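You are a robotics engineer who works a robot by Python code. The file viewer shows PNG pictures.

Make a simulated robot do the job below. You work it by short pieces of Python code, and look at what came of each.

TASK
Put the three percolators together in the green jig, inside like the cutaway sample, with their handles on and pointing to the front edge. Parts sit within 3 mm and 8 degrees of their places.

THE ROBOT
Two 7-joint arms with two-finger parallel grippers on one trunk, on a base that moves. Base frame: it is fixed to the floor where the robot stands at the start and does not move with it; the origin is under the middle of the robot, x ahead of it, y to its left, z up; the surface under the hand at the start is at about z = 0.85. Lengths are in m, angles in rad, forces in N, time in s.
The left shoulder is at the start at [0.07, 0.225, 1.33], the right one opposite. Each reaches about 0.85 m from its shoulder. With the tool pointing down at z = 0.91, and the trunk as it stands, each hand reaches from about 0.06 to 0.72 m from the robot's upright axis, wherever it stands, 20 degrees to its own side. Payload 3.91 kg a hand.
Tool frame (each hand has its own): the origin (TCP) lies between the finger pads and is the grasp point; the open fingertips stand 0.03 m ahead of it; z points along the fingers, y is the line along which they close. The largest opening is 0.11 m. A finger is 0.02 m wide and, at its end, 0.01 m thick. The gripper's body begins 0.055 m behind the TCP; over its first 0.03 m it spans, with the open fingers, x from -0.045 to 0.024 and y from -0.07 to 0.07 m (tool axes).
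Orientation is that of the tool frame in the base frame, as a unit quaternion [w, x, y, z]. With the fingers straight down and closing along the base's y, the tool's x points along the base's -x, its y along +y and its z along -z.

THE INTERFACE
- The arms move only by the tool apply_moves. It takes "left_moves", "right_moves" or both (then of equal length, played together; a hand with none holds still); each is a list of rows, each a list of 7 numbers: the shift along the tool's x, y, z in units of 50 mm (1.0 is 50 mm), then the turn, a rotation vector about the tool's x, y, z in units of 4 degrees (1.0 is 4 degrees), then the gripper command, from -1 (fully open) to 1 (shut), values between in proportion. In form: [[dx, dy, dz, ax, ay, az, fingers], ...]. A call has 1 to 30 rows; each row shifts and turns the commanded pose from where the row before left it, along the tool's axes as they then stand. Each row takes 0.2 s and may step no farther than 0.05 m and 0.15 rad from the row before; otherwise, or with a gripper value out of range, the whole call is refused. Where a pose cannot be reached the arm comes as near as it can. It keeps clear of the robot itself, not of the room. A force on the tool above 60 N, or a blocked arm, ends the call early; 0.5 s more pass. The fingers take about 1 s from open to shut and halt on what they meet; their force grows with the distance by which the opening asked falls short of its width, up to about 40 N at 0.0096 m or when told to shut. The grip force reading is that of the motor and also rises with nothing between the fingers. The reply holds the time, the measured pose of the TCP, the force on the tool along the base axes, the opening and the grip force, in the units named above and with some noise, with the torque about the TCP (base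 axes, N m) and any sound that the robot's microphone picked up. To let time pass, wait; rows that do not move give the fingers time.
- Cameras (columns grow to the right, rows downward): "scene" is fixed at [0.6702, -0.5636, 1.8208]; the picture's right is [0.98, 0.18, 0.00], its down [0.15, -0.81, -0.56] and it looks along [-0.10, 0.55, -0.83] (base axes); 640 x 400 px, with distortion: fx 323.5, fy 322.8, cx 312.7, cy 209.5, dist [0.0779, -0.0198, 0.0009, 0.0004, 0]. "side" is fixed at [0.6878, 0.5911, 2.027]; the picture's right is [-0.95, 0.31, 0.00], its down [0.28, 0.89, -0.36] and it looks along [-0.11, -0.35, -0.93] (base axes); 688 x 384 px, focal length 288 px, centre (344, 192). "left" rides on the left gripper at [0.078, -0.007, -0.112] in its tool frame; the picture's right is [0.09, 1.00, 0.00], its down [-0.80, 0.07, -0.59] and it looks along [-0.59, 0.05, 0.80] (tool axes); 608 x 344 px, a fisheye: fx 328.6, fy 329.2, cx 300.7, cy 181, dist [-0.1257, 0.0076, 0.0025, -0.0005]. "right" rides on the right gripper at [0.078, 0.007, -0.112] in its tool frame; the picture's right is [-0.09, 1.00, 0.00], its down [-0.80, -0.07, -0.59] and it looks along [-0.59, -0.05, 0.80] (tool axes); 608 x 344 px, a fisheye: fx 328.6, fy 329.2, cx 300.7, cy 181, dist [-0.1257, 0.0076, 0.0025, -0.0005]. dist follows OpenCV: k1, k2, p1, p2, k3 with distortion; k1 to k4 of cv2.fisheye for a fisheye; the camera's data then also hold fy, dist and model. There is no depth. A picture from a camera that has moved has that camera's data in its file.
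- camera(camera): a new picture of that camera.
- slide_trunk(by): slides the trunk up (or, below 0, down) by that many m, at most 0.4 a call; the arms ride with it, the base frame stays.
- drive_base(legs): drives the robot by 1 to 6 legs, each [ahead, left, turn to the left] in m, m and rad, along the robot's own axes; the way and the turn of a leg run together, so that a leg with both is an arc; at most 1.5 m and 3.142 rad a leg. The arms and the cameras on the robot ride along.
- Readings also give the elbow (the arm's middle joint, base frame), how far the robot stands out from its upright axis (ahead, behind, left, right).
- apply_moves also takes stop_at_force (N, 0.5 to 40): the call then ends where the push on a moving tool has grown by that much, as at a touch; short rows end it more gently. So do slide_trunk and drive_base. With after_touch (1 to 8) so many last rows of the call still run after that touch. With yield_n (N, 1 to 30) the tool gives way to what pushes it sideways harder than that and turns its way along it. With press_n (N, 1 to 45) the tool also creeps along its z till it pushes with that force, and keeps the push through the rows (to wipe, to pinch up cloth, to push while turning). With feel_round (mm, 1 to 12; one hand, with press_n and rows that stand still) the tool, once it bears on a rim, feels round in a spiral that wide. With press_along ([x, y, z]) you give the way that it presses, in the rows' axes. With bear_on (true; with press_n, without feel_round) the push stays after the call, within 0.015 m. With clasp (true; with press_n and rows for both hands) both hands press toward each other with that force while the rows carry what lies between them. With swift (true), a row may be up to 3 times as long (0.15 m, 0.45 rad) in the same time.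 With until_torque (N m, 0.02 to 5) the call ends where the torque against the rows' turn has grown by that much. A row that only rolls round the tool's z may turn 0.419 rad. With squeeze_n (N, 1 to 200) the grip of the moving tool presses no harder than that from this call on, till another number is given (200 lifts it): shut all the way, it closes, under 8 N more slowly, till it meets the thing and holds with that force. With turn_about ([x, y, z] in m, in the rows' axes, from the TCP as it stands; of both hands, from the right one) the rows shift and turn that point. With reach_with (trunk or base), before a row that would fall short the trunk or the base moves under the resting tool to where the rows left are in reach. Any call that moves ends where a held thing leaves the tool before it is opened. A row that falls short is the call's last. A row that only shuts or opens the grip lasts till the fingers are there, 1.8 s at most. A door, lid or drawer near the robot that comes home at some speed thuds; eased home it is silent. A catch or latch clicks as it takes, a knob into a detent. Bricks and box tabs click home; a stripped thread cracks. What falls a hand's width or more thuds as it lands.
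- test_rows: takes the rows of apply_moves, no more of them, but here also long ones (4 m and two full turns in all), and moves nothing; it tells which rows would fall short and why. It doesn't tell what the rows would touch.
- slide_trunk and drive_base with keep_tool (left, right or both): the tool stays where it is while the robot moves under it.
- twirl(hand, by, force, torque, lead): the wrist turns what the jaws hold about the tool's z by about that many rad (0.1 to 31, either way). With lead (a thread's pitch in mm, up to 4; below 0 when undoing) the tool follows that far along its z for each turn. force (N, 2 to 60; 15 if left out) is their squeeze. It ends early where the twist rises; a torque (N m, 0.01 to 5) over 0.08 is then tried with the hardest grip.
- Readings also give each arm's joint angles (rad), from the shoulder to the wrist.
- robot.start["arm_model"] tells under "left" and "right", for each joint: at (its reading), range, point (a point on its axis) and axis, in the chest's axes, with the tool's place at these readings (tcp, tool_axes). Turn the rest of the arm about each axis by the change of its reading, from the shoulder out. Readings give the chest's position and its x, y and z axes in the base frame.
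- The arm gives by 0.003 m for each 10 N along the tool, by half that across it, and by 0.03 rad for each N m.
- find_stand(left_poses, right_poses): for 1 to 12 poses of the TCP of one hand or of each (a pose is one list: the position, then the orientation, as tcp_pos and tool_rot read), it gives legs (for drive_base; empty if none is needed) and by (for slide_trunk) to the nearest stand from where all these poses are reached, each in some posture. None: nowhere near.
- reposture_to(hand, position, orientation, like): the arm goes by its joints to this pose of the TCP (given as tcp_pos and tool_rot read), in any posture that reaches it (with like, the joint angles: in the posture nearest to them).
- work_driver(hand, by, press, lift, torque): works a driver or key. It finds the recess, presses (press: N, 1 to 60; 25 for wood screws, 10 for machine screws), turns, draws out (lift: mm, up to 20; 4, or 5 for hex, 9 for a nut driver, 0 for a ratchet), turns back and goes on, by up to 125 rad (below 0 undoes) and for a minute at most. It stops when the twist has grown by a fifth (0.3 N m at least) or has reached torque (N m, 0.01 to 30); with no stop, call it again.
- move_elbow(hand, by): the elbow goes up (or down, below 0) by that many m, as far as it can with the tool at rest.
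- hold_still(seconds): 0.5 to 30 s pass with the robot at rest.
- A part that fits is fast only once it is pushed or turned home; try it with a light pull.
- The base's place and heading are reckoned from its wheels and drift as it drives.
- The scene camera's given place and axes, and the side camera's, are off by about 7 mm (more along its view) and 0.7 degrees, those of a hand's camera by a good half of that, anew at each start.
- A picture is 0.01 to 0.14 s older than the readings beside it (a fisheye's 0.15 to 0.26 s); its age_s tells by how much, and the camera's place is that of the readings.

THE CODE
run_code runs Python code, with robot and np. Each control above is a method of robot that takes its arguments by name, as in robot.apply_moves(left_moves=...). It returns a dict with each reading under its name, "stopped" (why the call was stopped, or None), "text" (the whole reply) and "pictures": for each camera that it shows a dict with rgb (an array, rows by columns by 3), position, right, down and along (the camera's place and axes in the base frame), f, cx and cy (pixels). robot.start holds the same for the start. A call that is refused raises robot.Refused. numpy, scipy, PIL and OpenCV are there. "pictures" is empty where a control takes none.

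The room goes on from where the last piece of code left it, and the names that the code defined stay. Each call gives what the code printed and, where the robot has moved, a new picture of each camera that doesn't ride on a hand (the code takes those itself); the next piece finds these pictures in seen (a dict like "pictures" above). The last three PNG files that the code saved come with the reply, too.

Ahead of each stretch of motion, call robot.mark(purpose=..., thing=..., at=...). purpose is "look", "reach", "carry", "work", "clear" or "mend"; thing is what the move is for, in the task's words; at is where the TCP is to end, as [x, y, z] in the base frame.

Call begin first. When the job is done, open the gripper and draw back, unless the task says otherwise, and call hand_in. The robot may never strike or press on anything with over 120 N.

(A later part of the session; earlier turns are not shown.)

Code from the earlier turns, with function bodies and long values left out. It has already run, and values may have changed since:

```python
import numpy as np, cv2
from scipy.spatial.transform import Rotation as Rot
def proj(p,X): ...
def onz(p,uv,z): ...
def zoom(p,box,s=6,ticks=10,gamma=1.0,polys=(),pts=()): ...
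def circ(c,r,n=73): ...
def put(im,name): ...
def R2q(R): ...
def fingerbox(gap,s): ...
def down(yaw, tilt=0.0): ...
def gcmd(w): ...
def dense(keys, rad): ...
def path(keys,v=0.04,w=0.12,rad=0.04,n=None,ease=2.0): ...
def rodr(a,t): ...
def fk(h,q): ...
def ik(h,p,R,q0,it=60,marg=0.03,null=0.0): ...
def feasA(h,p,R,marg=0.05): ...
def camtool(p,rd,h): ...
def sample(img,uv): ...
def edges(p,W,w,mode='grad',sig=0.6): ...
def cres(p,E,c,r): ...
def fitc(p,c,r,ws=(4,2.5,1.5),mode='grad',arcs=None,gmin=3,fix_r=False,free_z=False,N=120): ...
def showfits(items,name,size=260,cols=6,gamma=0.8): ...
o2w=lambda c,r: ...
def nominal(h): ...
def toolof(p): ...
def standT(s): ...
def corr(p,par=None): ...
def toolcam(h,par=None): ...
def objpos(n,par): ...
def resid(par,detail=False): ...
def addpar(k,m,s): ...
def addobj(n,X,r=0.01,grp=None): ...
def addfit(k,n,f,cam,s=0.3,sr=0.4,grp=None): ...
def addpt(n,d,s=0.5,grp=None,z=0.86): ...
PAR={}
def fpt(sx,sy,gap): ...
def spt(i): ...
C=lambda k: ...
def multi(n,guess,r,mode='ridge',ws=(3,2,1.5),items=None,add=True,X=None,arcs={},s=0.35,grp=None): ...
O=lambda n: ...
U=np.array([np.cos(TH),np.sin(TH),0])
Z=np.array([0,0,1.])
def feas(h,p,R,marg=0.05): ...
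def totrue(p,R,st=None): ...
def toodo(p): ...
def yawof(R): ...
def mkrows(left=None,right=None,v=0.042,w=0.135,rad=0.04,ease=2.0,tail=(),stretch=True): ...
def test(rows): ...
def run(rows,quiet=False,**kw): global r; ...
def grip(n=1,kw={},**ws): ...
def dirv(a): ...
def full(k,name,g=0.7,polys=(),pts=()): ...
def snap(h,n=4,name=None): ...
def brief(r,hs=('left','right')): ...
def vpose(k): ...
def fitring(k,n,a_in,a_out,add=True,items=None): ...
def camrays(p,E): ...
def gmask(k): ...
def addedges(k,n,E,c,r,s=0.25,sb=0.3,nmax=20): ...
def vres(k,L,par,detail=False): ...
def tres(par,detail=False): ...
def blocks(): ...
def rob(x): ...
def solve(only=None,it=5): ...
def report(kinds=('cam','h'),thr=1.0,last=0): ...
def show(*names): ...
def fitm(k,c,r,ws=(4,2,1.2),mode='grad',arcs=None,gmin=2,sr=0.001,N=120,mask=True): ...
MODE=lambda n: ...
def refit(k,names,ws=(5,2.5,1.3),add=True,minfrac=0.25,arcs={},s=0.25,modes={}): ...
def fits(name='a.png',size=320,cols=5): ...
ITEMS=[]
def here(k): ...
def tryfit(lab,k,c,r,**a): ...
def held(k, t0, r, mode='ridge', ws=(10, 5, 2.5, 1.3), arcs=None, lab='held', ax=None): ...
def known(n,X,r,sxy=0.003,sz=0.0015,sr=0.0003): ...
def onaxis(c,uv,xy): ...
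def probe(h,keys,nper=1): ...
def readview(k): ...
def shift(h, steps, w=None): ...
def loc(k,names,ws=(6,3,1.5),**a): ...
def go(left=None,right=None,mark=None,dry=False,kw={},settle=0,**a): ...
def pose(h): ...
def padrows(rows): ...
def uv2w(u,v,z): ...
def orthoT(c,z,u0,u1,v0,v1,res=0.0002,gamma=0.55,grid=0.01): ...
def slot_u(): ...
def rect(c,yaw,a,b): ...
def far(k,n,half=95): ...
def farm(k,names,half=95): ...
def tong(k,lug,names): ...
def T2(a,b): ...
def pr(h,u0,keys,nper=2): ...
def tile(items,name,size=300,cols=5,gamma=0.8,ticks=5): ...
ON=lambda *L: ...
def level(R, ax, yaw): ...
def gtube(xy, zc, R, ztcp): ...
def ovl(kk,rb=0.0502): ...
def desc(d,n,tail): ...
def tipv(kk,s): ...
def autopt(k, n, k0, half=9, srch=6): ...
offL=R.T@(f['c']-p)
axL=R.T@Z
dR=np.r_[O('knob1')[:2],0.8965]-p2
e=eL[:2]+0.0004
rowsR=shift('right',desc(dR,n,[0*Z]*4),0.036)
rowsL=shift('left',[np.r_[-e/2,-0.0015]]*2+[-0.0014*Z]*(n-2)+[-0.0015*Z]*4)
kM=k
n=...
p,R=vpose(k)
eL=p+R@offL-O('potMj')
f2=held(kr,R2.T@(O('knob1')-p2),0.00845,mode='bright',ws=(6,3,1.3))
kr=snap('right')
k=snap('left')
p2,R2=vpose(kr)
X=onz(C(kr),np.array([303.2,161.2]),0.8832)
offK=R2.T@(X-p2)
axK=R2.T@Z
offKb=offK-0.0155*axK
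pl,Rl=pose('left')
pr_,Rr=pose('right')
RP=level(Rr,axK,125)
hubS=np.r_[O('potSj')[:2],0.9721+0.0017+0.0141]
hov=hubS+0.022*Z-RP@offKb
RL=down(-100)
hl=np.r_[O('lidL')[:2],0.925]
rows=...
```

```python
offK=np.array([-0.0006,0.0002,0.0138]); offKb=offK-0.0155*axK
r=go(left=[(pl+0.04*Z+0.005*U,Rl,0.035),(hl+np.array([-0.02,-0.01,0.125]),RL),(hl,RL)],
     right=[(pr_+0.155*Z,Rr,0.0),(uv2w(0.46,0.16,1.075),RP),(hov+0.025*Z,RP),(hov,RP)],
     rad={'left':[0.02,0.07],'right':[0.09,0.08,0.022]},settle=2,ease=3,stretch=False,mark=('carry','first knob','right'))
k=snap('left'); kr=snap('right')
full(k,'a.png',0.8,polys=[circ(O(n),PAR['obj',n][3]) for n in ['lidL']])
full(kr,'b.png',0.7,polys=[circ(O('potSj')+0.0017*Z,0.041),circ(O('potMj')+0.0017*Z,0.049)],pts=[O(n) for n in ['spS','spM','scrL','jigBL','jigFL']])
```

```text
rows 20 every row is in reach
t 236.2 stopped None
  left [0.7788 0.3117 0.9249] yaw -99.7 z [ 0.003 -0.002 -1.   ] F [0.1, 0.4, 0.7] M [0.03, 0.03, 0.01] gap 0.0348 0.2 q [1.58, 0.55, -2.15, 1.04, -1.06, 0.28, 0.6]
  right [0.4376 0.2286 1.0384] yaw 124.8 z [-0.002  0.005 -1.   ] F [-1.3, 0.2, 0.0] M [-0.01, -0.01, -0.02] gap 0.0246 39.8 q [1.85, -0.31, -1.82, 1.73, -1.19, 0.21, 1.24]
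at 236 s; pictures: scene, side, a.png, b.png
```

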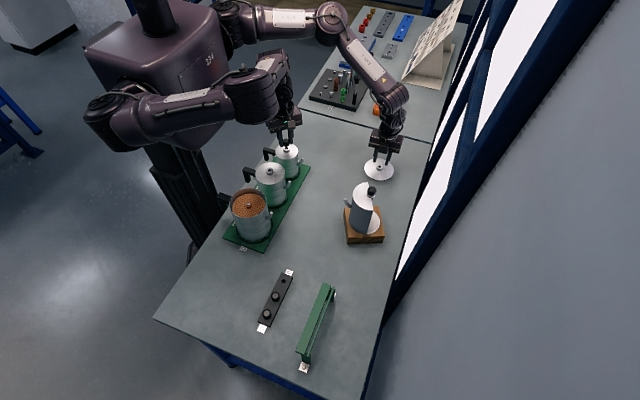

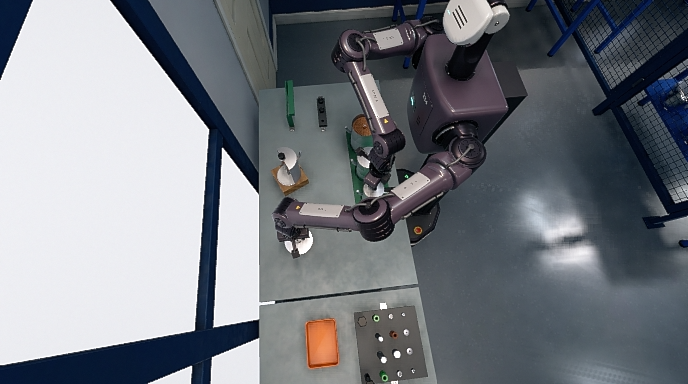

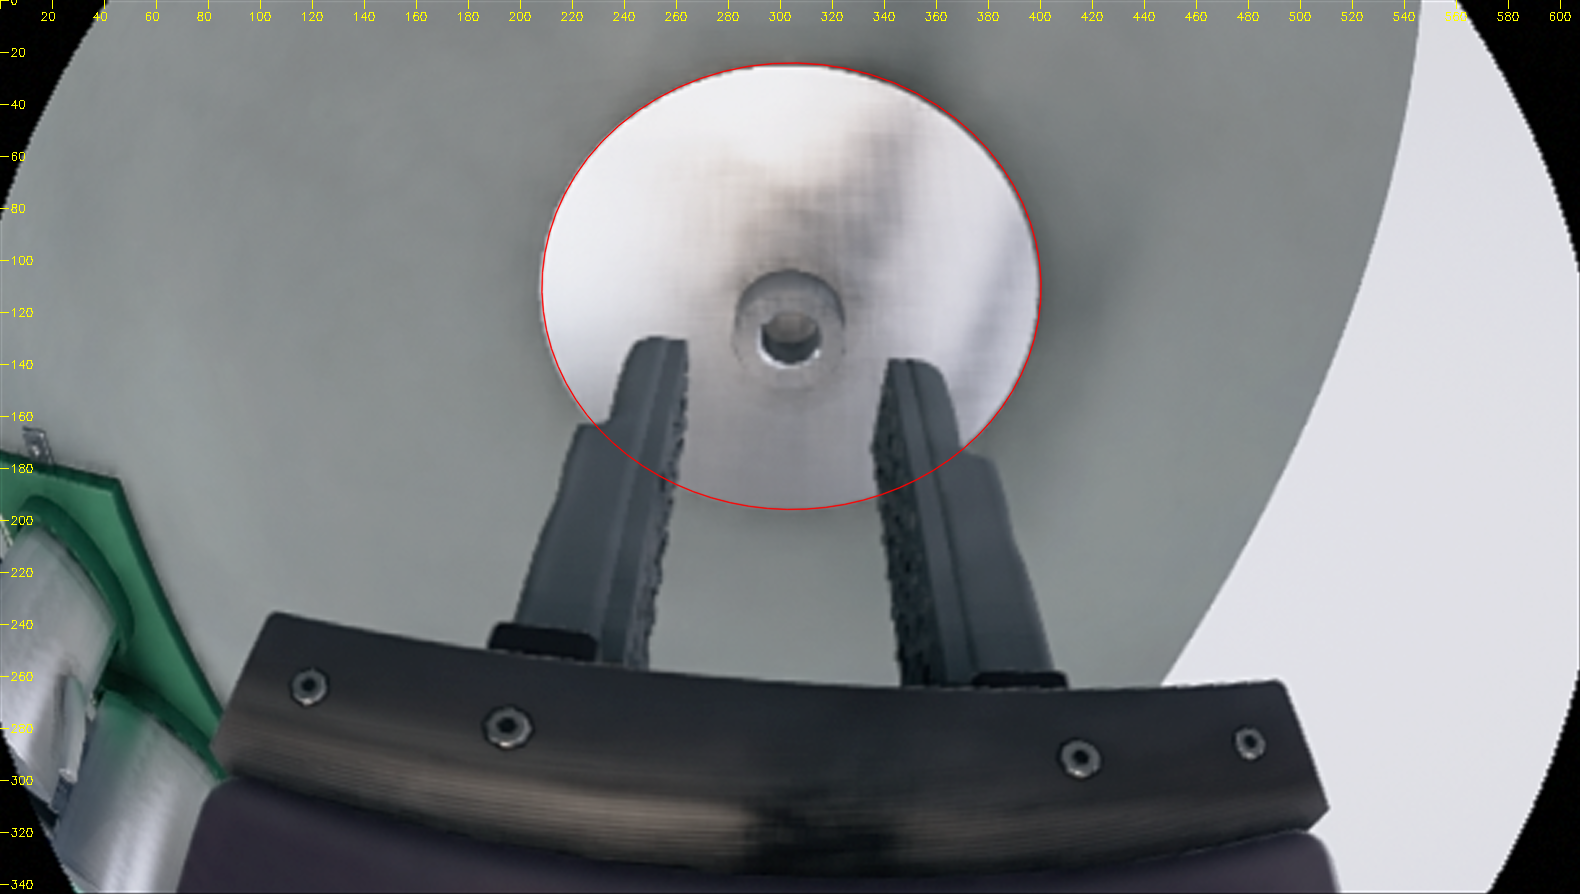

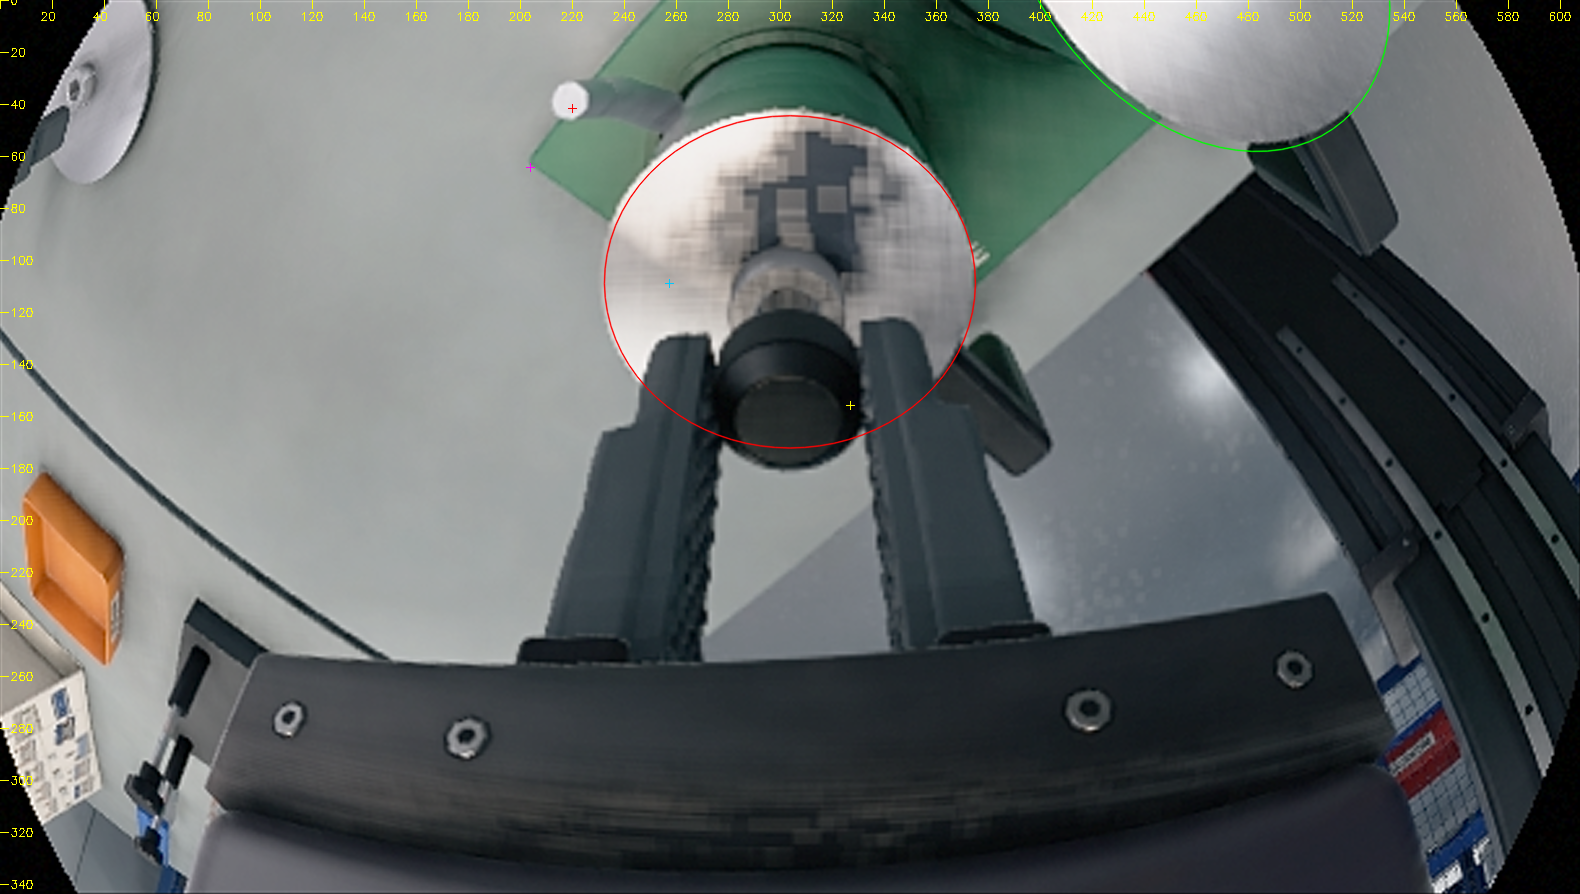

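```python
ITEMS.clear()
p2,R2=vpose(kr)
f2=held(kr,R2.T@(O('potSj')+0.0017*Z-p2),0.041,mode='grad',ws=(5,2.5,1.3))
hub=f2['c']+0.0141*Z; eR=p2+R2@offKb-hub; print('knob underside - hub',eR*1000,R2@axK)
def kc(p,R,off,r_): return circ(p+R@off,r_)
put(zoom(C(kr),(262,85,345,190),8,5,0.55,polys=[circ(hub,0.0116),circ(hub,0.0062),kc(p2,R2,offK,0.00845),kc(p2,R2,offKb,0.0125),kc(p2,R2,offK-0.004*axK,0.0126)]),'b.png')
pl,Rl=vpose(k); fl=held(k,Rl.T@(O('lidL')-pl),0.057,mode='bright',ws=(4,2.5,1.3))
fits('a.png')
ks=snap('scene'); u=proj(C(ks),p2+R2@offKb); put(zoom(C(ks),(u[0]-25,u[1]-25,u[0]+25,u[1]+25),14,5,0.8),'c.png')
```

```text
held R126 [437.3 229.1 974.2] tool [-0.2  0.  64.2] frac 0.58 rms 0.25
knob underside - hub [-0.27694106 -0.04787056 20.82459521] [-0.00024324  0.00088477  0.99999958]
held L125 [780.  310.1 860.5] tool [-1.2  1.3 64.5] frac 0.76 rms 0.19
at 236 s; pictures: b.png, a.png, c.png
```

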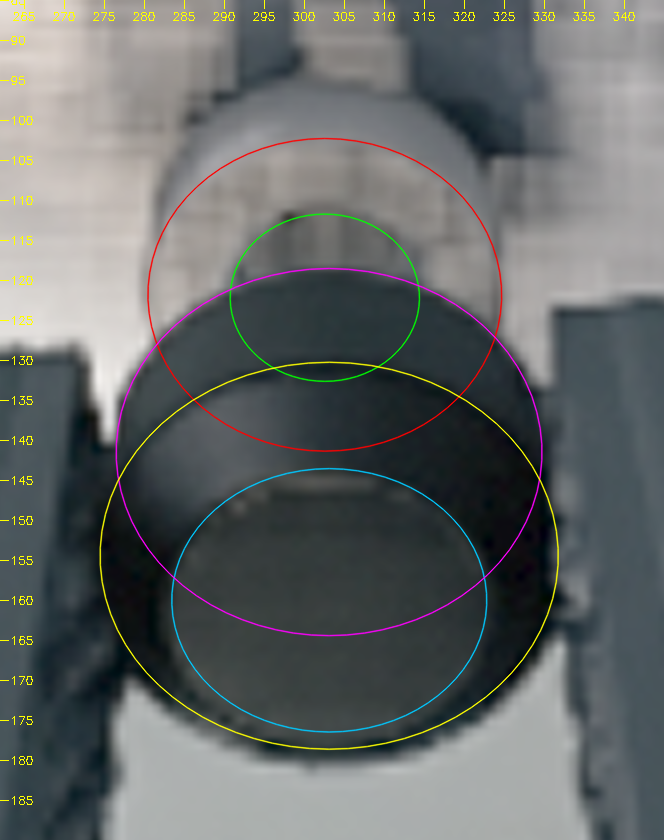

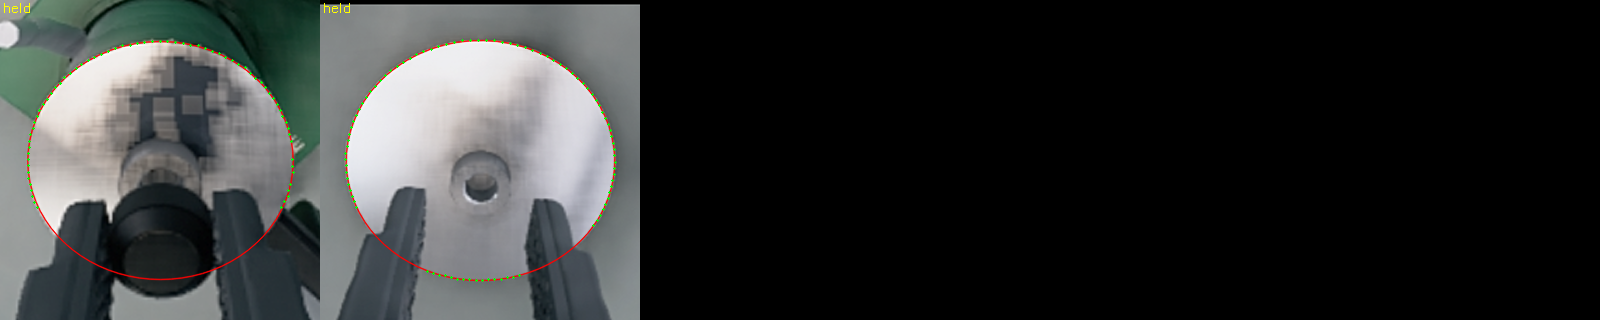

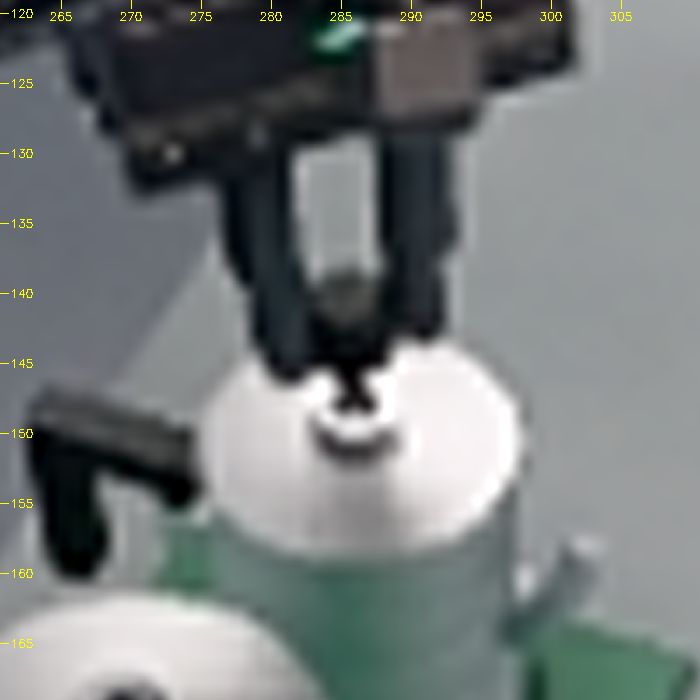

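```python
dL=fl['c']+0.0322*Z-pl; e=eR[:2]; print(dL)
p,R=pose('right'); fin=p-0.0208*Z
rowsR=shift('right',[np.r_[-e,-0.002]]+[-0.002*Z]*12)
rowsL=shift('left',desc(dL,7,[0*Z]*6),0.034)
robot.mark(purpose='carry',thing='first knob',at=[float(x) for x in toodo(fin)])
r=run({'left':rowsL,'right':rowsR},stop_at_force=7)
kr=snap('right'); k=snap('left'); ITEMS.clear()
p2,R2=vpose(kr)
f2=held(kr,R2.T@(O('potSj')+0.0017*Z-p2),0.041,mode='grad',ws=(5,2.5,1.3))
hub=f2['c']+0.0141*Z; eR=p2+R2@offKb-hub; print('knob underside - hub',eR*1000,R2@axK)
put(zoom(C(kr),(215,40,395,215),5,10,0.55,polys=[circ(f2['c'],0.041),circ(hub,0.0116),kc(p2,R2,offK,0.00845),kc(p2,R2,offKb,0.0125)]),'b.png')
pl,Rl=vpose(k); fl=held(k,[0,0,0.032],0.057,mode='bright',ws=(5,2.5,1.3))
```

```text
[ 0.00118709 -0.00156072 -0.0322707 ]
t 238.6 stopped stopped in row 9 (right hand): the force on the tool changed by as much as was asked; the commanded pose now lies on the row's line, as far along as the tool got
  left [0.7799 0.3085 0.8942] yaw -99.7 z [ 0.002 -0.003 -1.   ] F [-0.2, 0.0, -0.3] M [0.02, 0.0, -0.01] gap 0.0348 0.1 q [1.5, 0.5, -2.15, 0.96, -1.01, 0.28, 0.59]
  right [0.4377 0.2297 1.025 ] yaw 124.8 z [-0.003  0.005 -1.   ] F [-0.1, 0.1, 0.0] M [-0.01, -0.04, -0.02] gap 0.0246 40.4 q [1.83, -0.33, -1.85, 1.71, -1.18, 0.18, 1.23]
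  > stopped in row 9 (right hand): the force on the tool changed by as much as was asked; the commanded pose now lies on the row's line, as far along as the tool got
held R128 [437.3 229.3 974.6] tool [ 0.4  0.6 50.4] frac 0.64 rms 0.25
knob underside - hub [-0.19625251  0.84257641  7.05520953] [0.00063523 0.00108255 0.99999921]
held L129 [780.2 309.9 861.2] tool [ 1.5 -0.  32.9] frac 0.73 rms 0.19
at 239 s; pictures: scene, side, b.png
```

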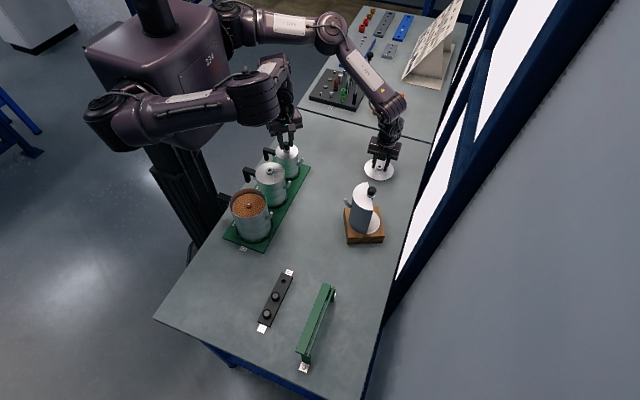

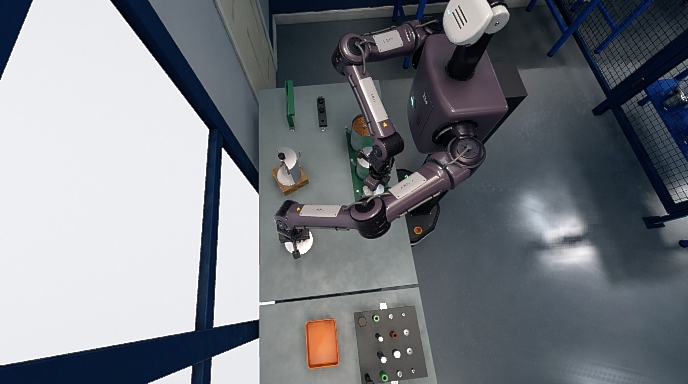

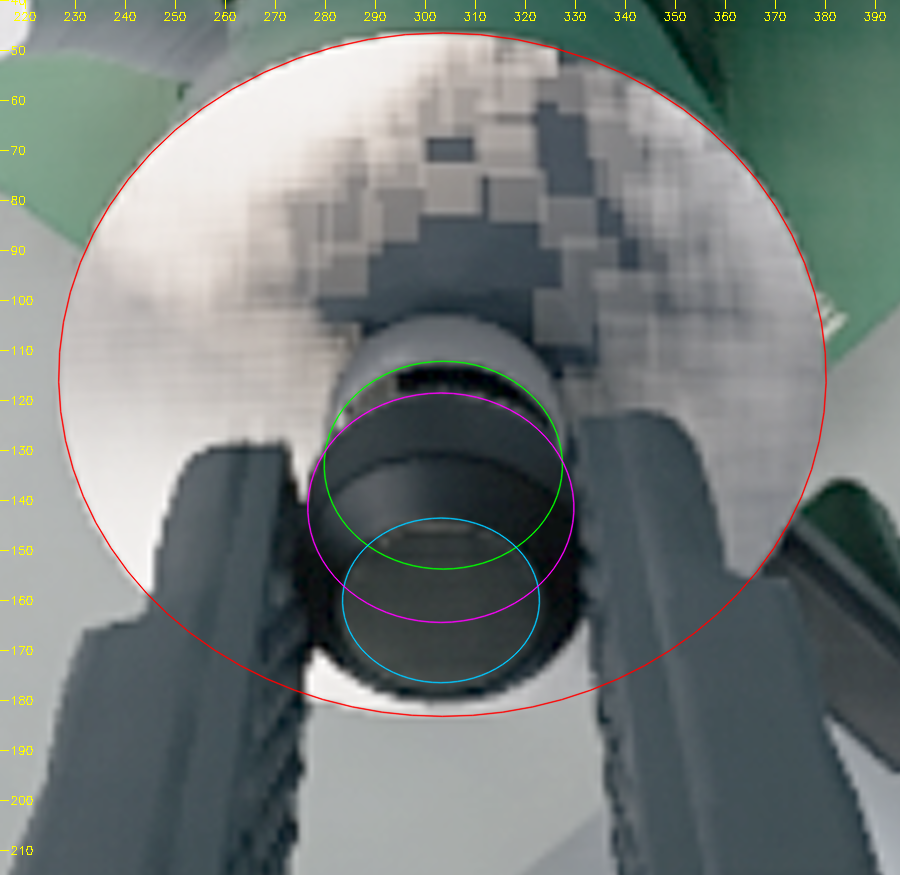

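```python
offK=np.array([-0.0009,0.0002,0.0136]); offKb=offK-0.0155*axK
def kerr(kk,s,rl):
    p2,R2=vpose(kk)
    f2=held(kk,R2.T@(O('pot%sj'%s)+0.0017*Z-p2),rl,mode='grad',ws=(5,2.5,1.3))
    hub=f2['c']+0.0141*Z; e=p2+R2@offKb-hub; print('knob underside - hub',np.round(e*1000,1)); return e,f2,hub
kr=snap('right'); eR,f2,hub=kerr(kr,'S',0.041)
r=run({'right':shift('right',[np.r_[-0.9*eR[:2],0.0003],0*Z,0*Z])})
kr=snap('right'); eR,f2,hub=kerr(kr,'S',0.041)
```

```text
held R130 [437.3 229.3 974.7] tool [ 0.4  0.6 50.4] frac 0.63 rms 0.24
knob underside - hub [-0.4  1.1  7.2]
t 239.3 stopped None
  right [0.4376 0.228  1.0251] yaw 124.8 z [-0.002  0.005 -1.   ] F [0.1, 0.0, -0.3] M [-0.03, 0.03, 0.0] gap 0.0246 40.6 q [1.82, -0.32, -1.85, 1.72, -1.18, 0.18, 1.24]
held R131 [437.5 227.9 974.8] tool [ 0.3  0.1 50.4] frac 0.66 rms 0.24
knob underside - hub [-0.7  0.7  7.2]
at 239 s; pictures: scene, side
```

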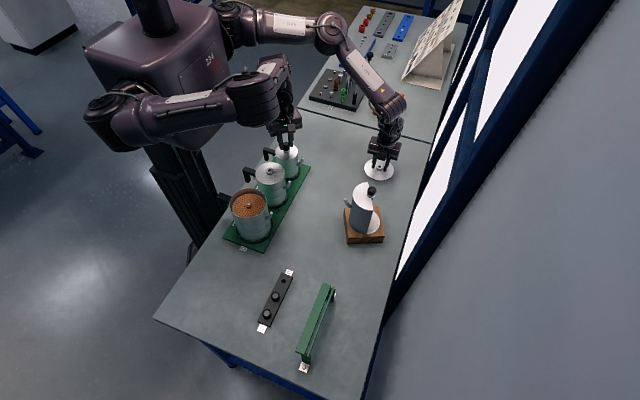

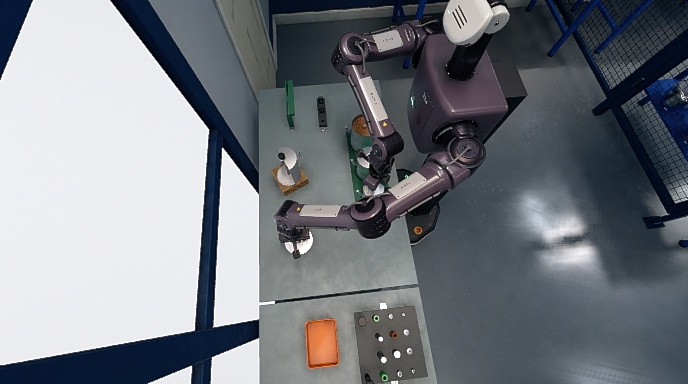

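```python
tile([('R126',(219,39),12),('R126',(204,63),8)],'a.png',size=300,cols=2)
addpt('spS',{'R126':(219.3,38.8)},0.4); addpt('jigBL',{'R126':(203.6,63.0)},0.7)
for kk in ['R126','R128','R130','R131']:
    if kk!='R126':
        autopt(kk,'spS','R126',half=10); autopt(kk,'jigBL','R126',half=7)
    solve(only=ON(('view',kk))); p2,R2=vpose(kk); print(kk,np.round(p2*1000,1)); e,f2,hub=kerr(kk,'S',0.041); print('  lid - pot',np.round((f2['c']-O('potSj'))*1000,1))
ITEMS.clear()
put(np.hstack([zoom(C(kk),(265,95,345,190),9,5,0.5) for kk in ['R130','R131']]),'b.png')
```

```text
chi2 4.3 n 4 par 6
R126 [ 436.5  229.7 1038.6]
held R126 [436.2 230.2 974.3] tool [-0.2  0.  64.3] frac 0.58 rms 0.24
knob underside - hub [-0.4  0.2 21.1]
  lid - pot [0.1 0.4 2.2]
   spS [214.2  44. ] q 0.99
   jigBL [199.8  67.4] q 0.99
chi2 1.3 n 4 par 6
R128 [ 437.1  230.  1025. ]
held R128 [436.7 229.5 974.6] tool [ 0.4  0.6 50.4] frac 0.64 rms 0.25
knob underside - hub [-0.4  1.1  7.2]
  lid - pot [ 0.6 -0.3  2.5]
   spS [214.2  44. ] q 0.99
   jigBL [199.8  67.4] q 0.99
chi2 1.3 n 4 par 6
R130 [ 437.1  230.  1025. ]
held R130 [436.7 229.5 974.6] tool [ 0.4  0.6 50.4] frac 0.63 rms 0.24
knob underside - hub [-0.4  1.1  7.2]
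  lid - pot [ 0.6 -0.4  2.5]
   spS [211.7  46.2] q 0.99
   jigBL [198.6  68.5] q 0.99
chi2 3.0 n 4 par 6
R131 [ 436.4  228.2 1025.1]
held R131 [436.4 228.2 974.7] tool [ 0.3  0.1 50.4] frac 0.66 rms 0.25
knob underside - hub [-0.7  0.7  7.2]
  lid - pot [ 0.2 -1.7  2.6]
at 239 s; pictures: a.png, b.png
```

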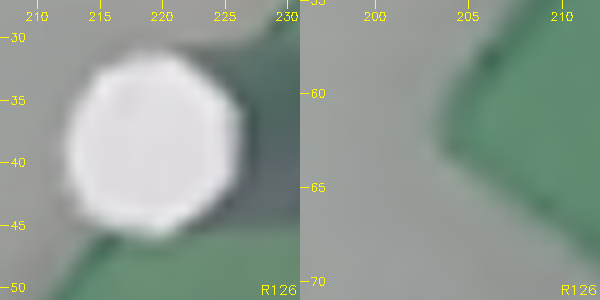

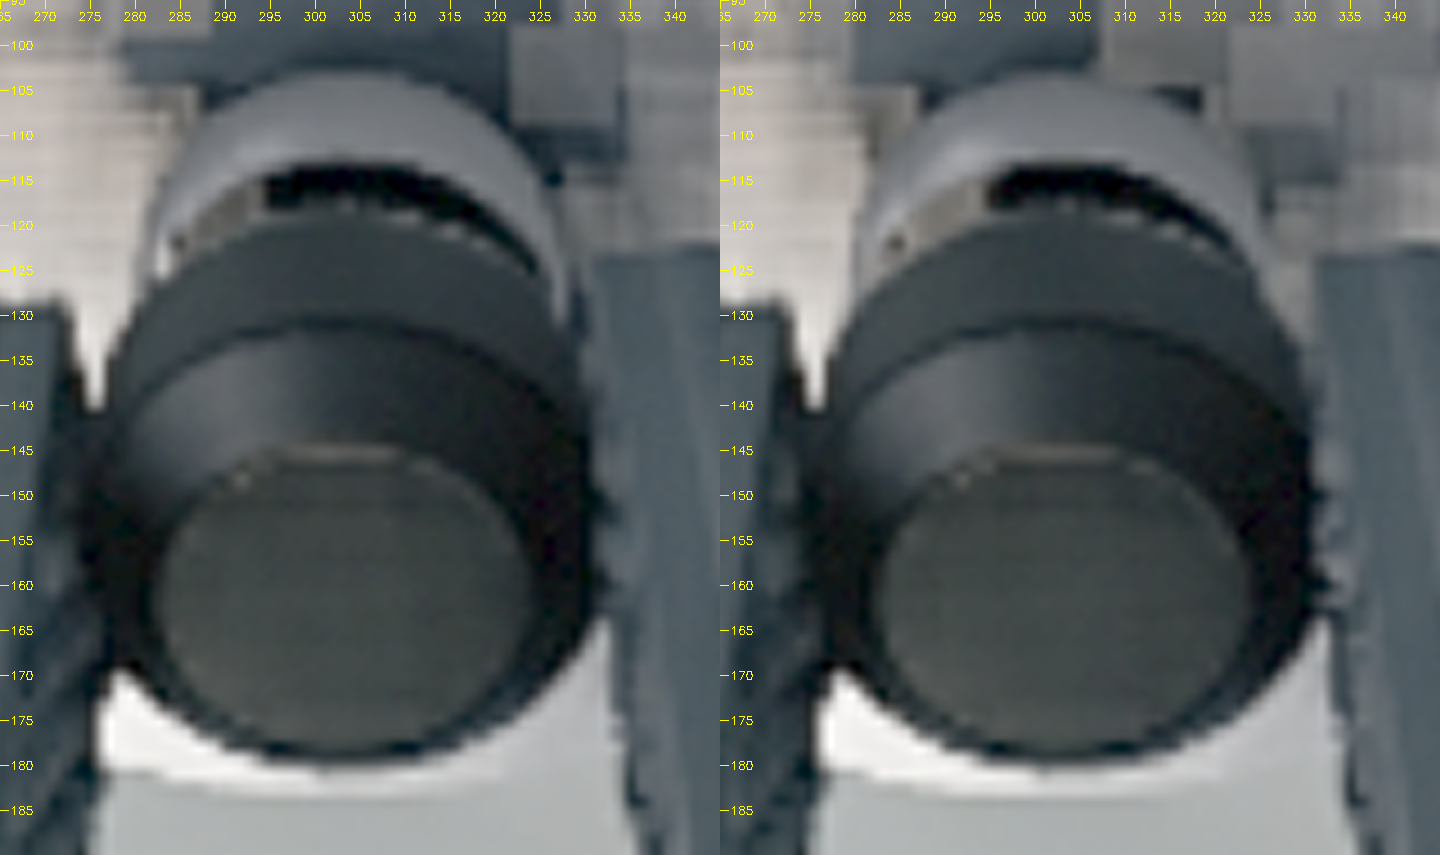

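```python
p,R=pose('right')
robot.mark(purpose='work',thing='first knob',at=[float(x) for x in toodo(p-0.007*Z)])
r=run({'right':shift('right',[np.array([0,0.001,-0.001])]+[-0.002*Z]*7)},stop_at_force=18)
kr=snap('right'); autopt(kr,'spS','R126',half=10); autopt(kr,'jigBL','R126',half=7)
solve(only=ON(('view',kr))); e,f2,hub=kerr(kr,'S',0.041); print('  lid - pot',np.round((f2['c']-O('potSj'))*1000,1))
put(np.hstack([zoom(C(kk),(265,95,345,190),9,5,0.5) for kk in ['R131',kr]]),'b.png')
```

```text
t 241.7 stopped stopped in row 8 (right hand): the force on the tool changed by as much as was asked; the commanded pose now lies on the row's line, as far along as the tool got
  right [0.4375 0.2308 1.0179] yaw 124.9 z [-0.     0.005 -1.   ] F [0.2, 1.2, 2.8] M [0.01, -0.05, 0.0] gap 0.0246 39.9 q [1.81, -0.33, -1.86, 1.7, -1.17, 0.17, 1.23]
  > heard: snap
  > stopped in row 8 (right hand): the force on the tool changed by as much as was asked; the commanded pose now lies on the row's line, as far along as the tool got
   spS [211.1  47.5] q 0.99
   jigBL [197.8  69.9] q 0.98
chi2 1.5 n 4 par 6
held R132 [437.2 229.6 974.2] tool [ 0.5  0.3 43.3] frac 0.64 rms 0.21
knob underside - hub [-0.6  1.   0.1]
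  lid - pot [ 1.  -0.3  2.1]
at 242 s; pictures: scene, side, b.png
```

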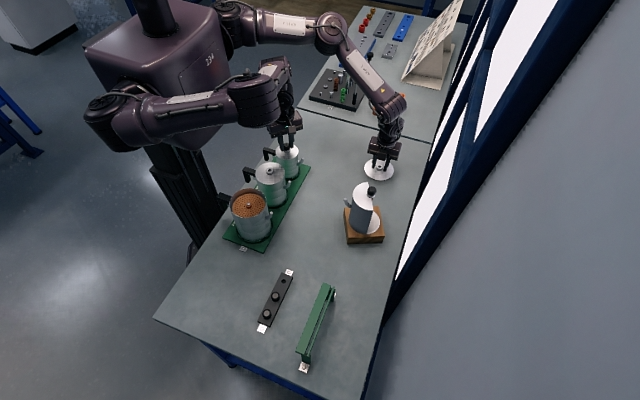

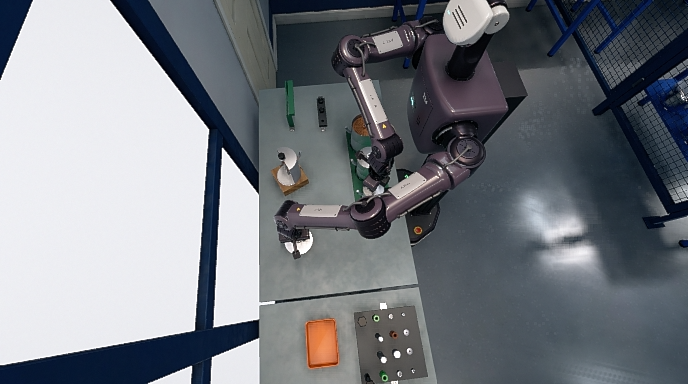

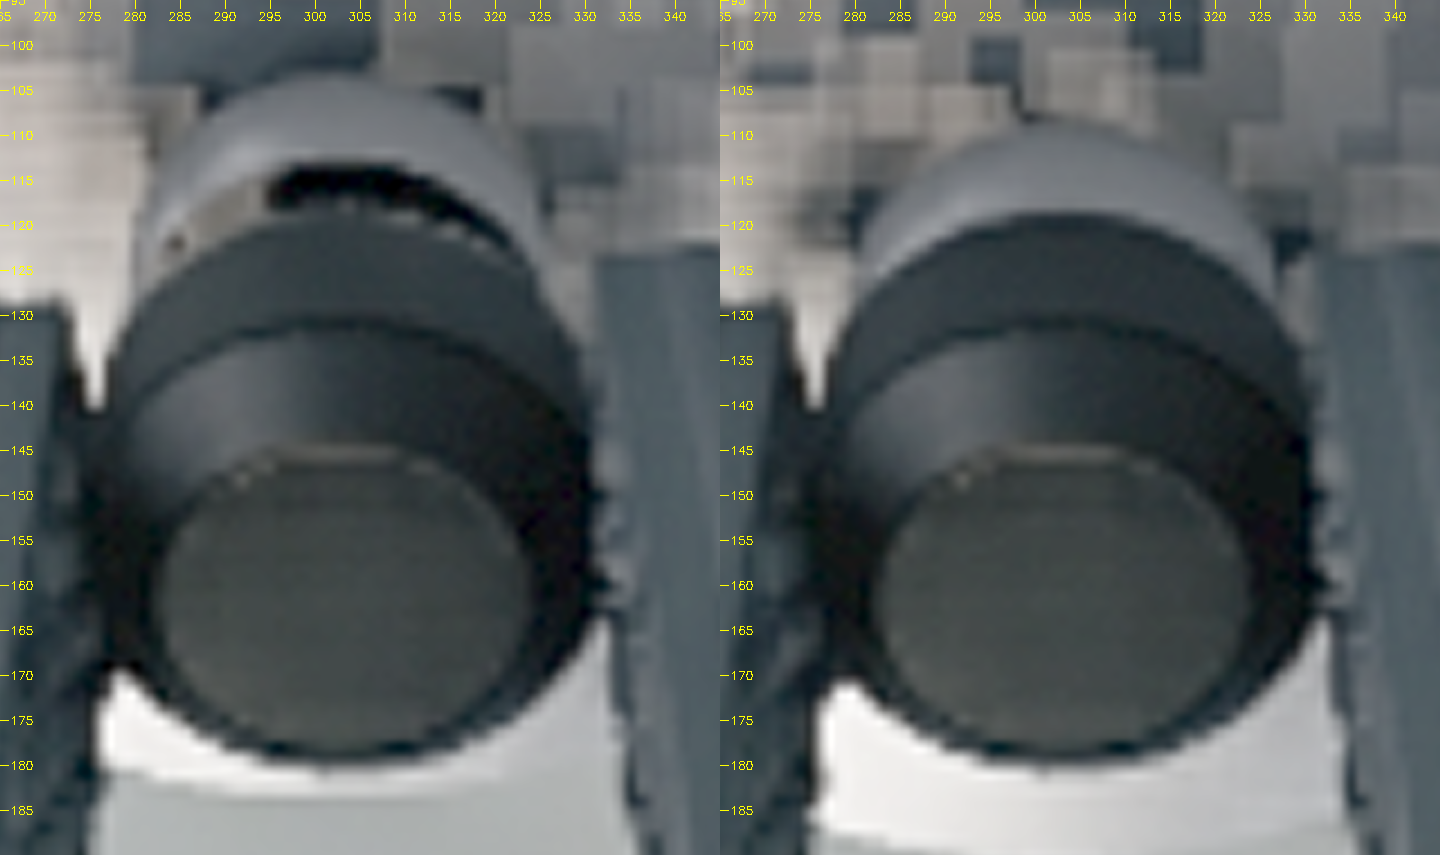

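```python
p2,R2=vpose(kr); biasK=R2.T@np.r_[e[:2],0]; print(biasK)
robot.mark(purpose='reach',thing='large lid',at=[float(x) for x in toodo(pose('left')[0])])
r=run({'left':shift('left',[-0.0008*Z,0*Z],0.0),'right':shift('right',[0.0006*Z,0*Z],0.036)})
k=snap('left'); ITEMS.clear(); p,R=vpose(k)
f=held(k,[0.0015,0,0.032],0.057,mode='bright',ws=(4,2.5,1.3)); offL=R.T@(f['c']-p); axL=R.T@Z; kg=k
pl,Rl=pose('left'); pr_,Rr=pose('right')
RP=level(Rl,axL,-110); hov=np.r_[O('potLj')[:2],1.0122+0.0145]-RP@offL
RK_=down(125); hk=np.r_[O('knob2')[:2],0.93]
A=dict(left=[(pl+0.185*Z-0.01*U,Rl,0.0),(hov+0.022*Z,RP),(hov,RP)],
     right=[(pr_+0.05*Z,Rr,0.036),(uv2w(0.48,0.10,1.07),RK_),(hk+np.array([-0.005,0.02,0.13]),RK_,0.036),(hk,RK_,0.036)],
     rad={'left':[0.08,0.02],'right':[0.022,0.08,0.06]},settle=2,stretch=False)
rows=go(dry=True,**A)
def trace(h,rows):
    p,R=pose(h); P=[]
    for x in rows: p=p+R@np.array(x[:3])*0.05; R=R@Rot.from_rotvec(np.array(x[3:6])*np.radians(4)).as_matrix(); P.append(p)
    return np.array(P)
print(np.round(np.linalg.norm(trace('left',rows['left'])-trace('right',rows['right']),axis=1),2))
```

```text
[-0.00122025 -0.00007944  0.00000515]
t 242.7 stopped None
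  left [0.7792 0.3087 0.893 ] yaw -99.7 z [ 0.001 -0.004 -1.   ] F [0.5, 0.9, 0.0] M [0.02, 0.01, 0.01] gap 0.0228 40.3 q [1.5, 0.51, -2.15, 0.96, -1.01, 0.28, 0.59]
  right [0.4371 0.2303 1.0184] yaw 124.9 z [-0.002  0.005 -1.   ] F [0.1, -0.4, 1.0] M [-0.03, 0.03, 0.0] gap 0.0365 0.0 q [1.81, -0.33, -1.86, 1.71, -1.17, 0.17, 1.23]
held L133 [779.4 309.6 860.4] tool [ 1.1 -0.  32.6] frac 0.74 rms 0.19
rows 21 every row is in reach
[0.37 0.37 0.36 0.36 0.35 0.33 0.31 0.29 0.28 0.27 0.27 0.28 0.29 0.3  0.3  0.3  0.3  0.29 0.29 0.29 0.29]
at 243 s; pictures: scene, side
```

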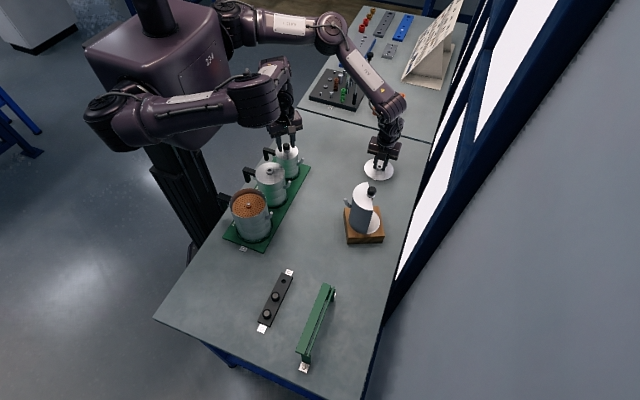

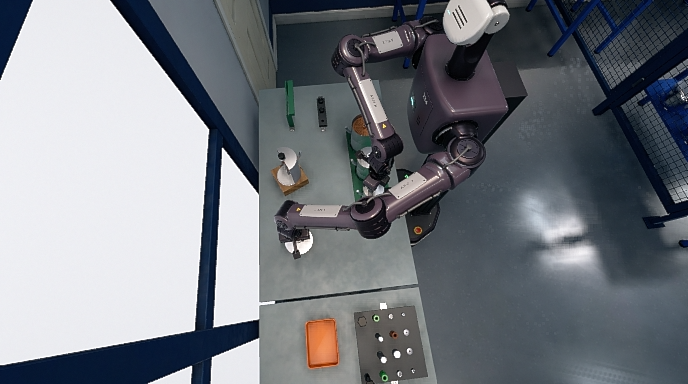

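```python
robot.mark(purpose='carry',thing='large lid',at=[float(x) for x in toodo(hov-0.013*Z)])
r=run(rows)
k=snap('left'); kr=snap('right')
full(k,'a.png',0.8,polys=[circ(O(n),PAR['obj',n][3]) for n in ['potLj']]+[circ(O('potMj')+0.0017*Z,0.049)],pts=[O(n) for n in ['spM','spL','jigBR','jigFR','holA','holB','rackNL']])
full(kr,'b.png',0.6,pts=[O(n) for n in ['knob2','knob3','holA','holB']])
```

```text
t 244.4 stopped stopped in row 7 (left hand): the held thing left the tool; the commanded pose is now the measured one
  left [0.7474 0.2918 1.0631] yaw -100.2 z [ 0.004 -0.008 -1.   ] F [0.2, -1.1, 0.6] M [-0.06, 0.01, 0.01] gap 0.0002 27.0 q [1.87, 0.69, -2.06, 1.39, -1.31, 0.27, 0.71]
  right [0.4714 0.0944 1.0694] yaw 124.9 z [-0.002 -0.006 -1.   ] F [0.4, 0.7, 1.0] M [-0.01, -0.01, -0.02] gap 0.0365 0.0 q [1.92, 0.14, -1.85, 2.03, -1.22, 0.21, 1.06]
  > stopped in row 7 (left hand): the held thing left the tool; the commanded pose is now the measured one
at 244 s; pictures: scene, side, a.png, b.png
```

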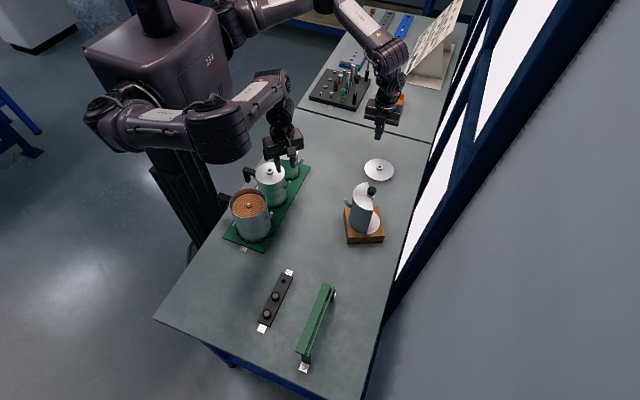

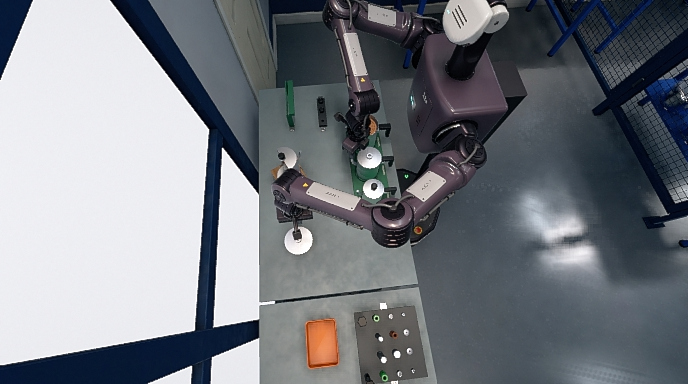

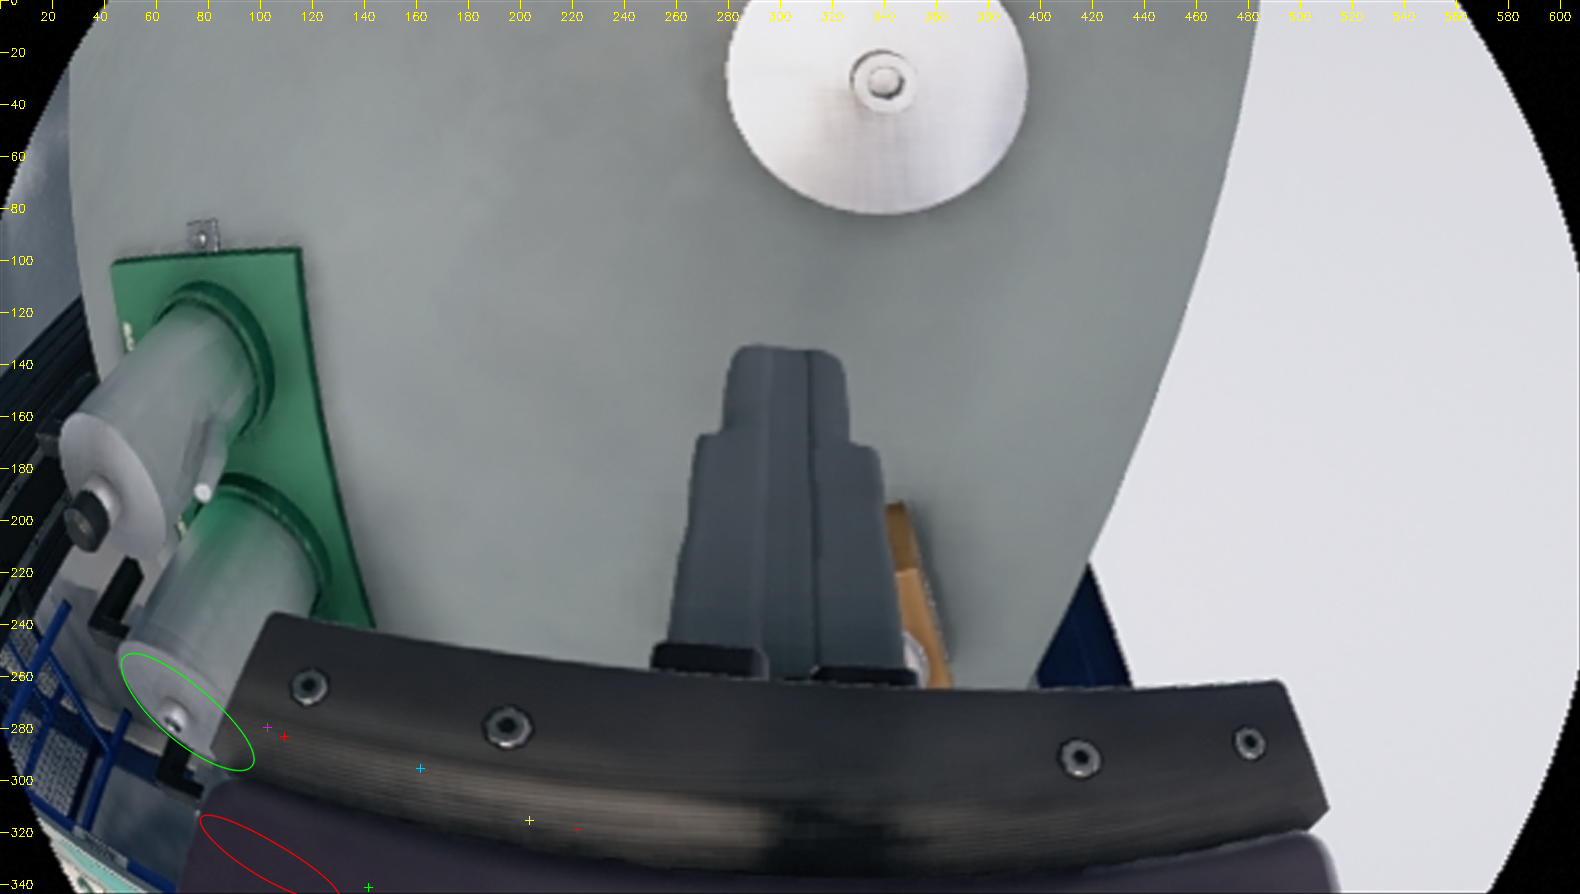

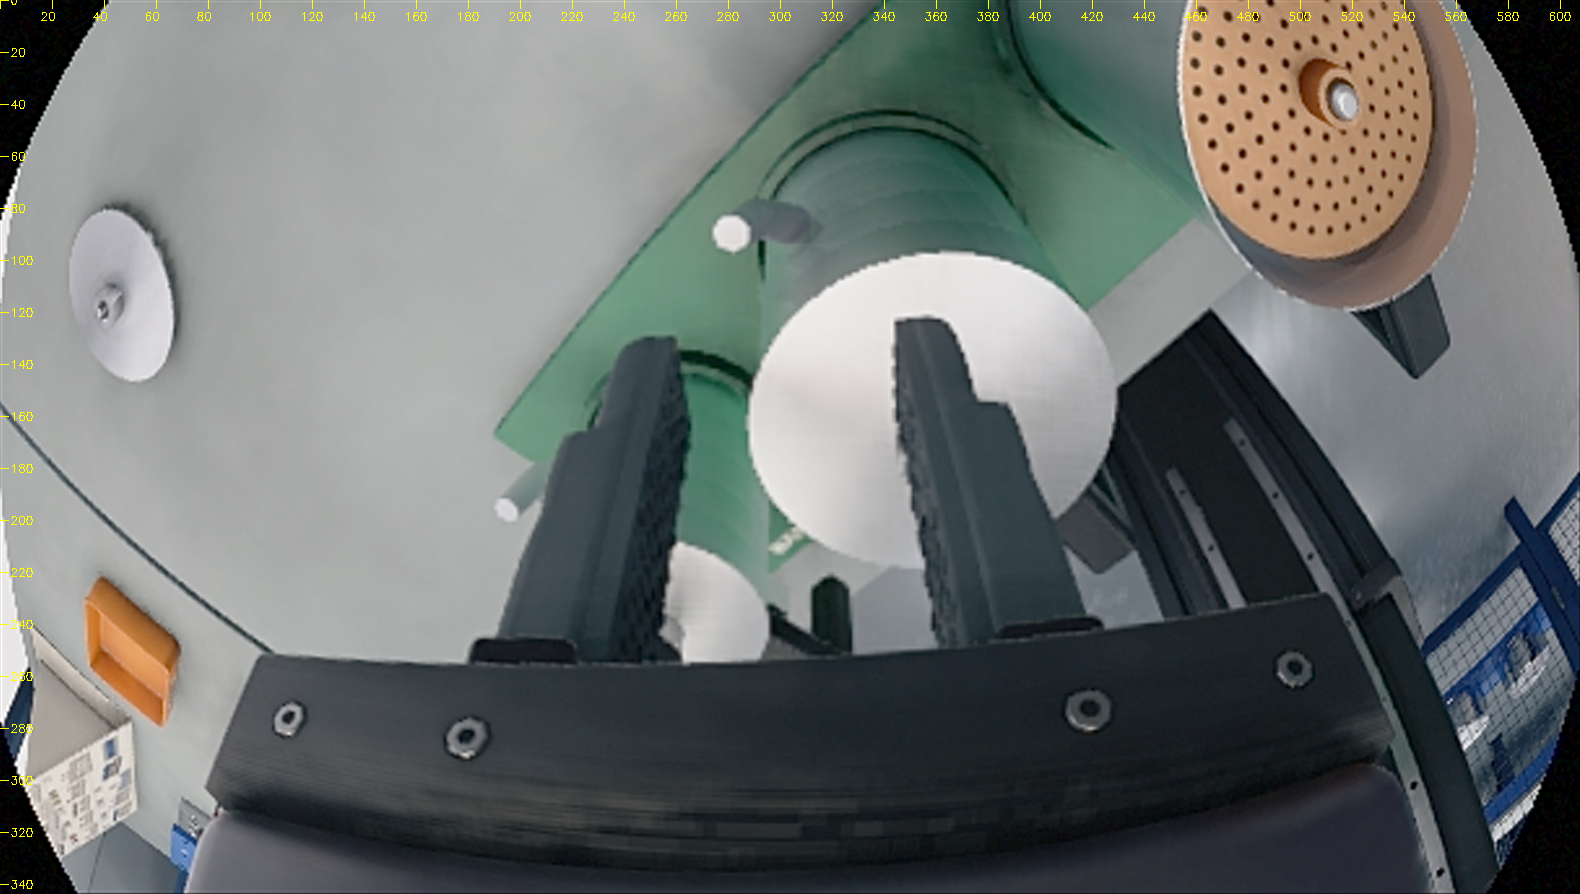

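```python
print(r['text'][-600:])
ITEMS.clear()
tile([(k,(78,189),8),(k,(78,92),8),(k,(115,96),8),(k,(43,101),8),(kr,(281,89),10),(kr,(195,196),8),(kr,(190,167),8)],'b.png',size=220,cols=7,gamma=1)
pl,Rl=vpose(k); fl=held(k,Rl.T@(O('lidL')-pl),0.057,mode='bright',ws=(8,4,2.5,1.3))
g=tryfit('hub',k,np.r_[fl['c'][:2],0.875],0.0116,mode='grad',ws=(3,1.3),sr=0.002)
g=tryfit('fromR',kr,O('lidL'),0.057,mode='bright',arcs=far(kr,'lidL'))
fits('a.png')
```

```text
ht_joint angles: [1.922, 0.141, -1.847, 2.028, -1.222, 0.211, 1.065]
right_elbow: [0.4348, -0.1762, 1.4239]
left joints allow a turn about the tool's z of: [3.84, -2.269]
right joints allow a turn about the tool's z of: [1.92, -4.363]
trunk travel left (down, up): [-0.824, 0.116]
robot x, y, heading: [0.1354, 0.1363, -0.201]
stands out: [0.622, 0.265, 0.486, 0.313]
chest position: [0.1463, 0.139, 1.3294]
chest axes: [[0.9801, -0.1985, -0.0054], [0.1985, 0.9801, -0.0042], [0.0062, 0.003, 1.0]]
stopped in row 7 (left hand): the held thing left the tool; the commanded pose is now the measured one
held L134 [785.4 316.5 856.2] tool [ 32.6  31.9 206.9] frac 0.69 rms 0.17
hub [785.  317.8 875. ] r 11.01 rms 0.23 frac 0.97 tool [ 33.7  31.4 188.1]
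fromR [781.5 310.4 861.2] r 56.13 rms 0.16 frac 0.49 tool [  -0.7 -379.   206.2]
at 244 s; pictures: b.png, a.png
```

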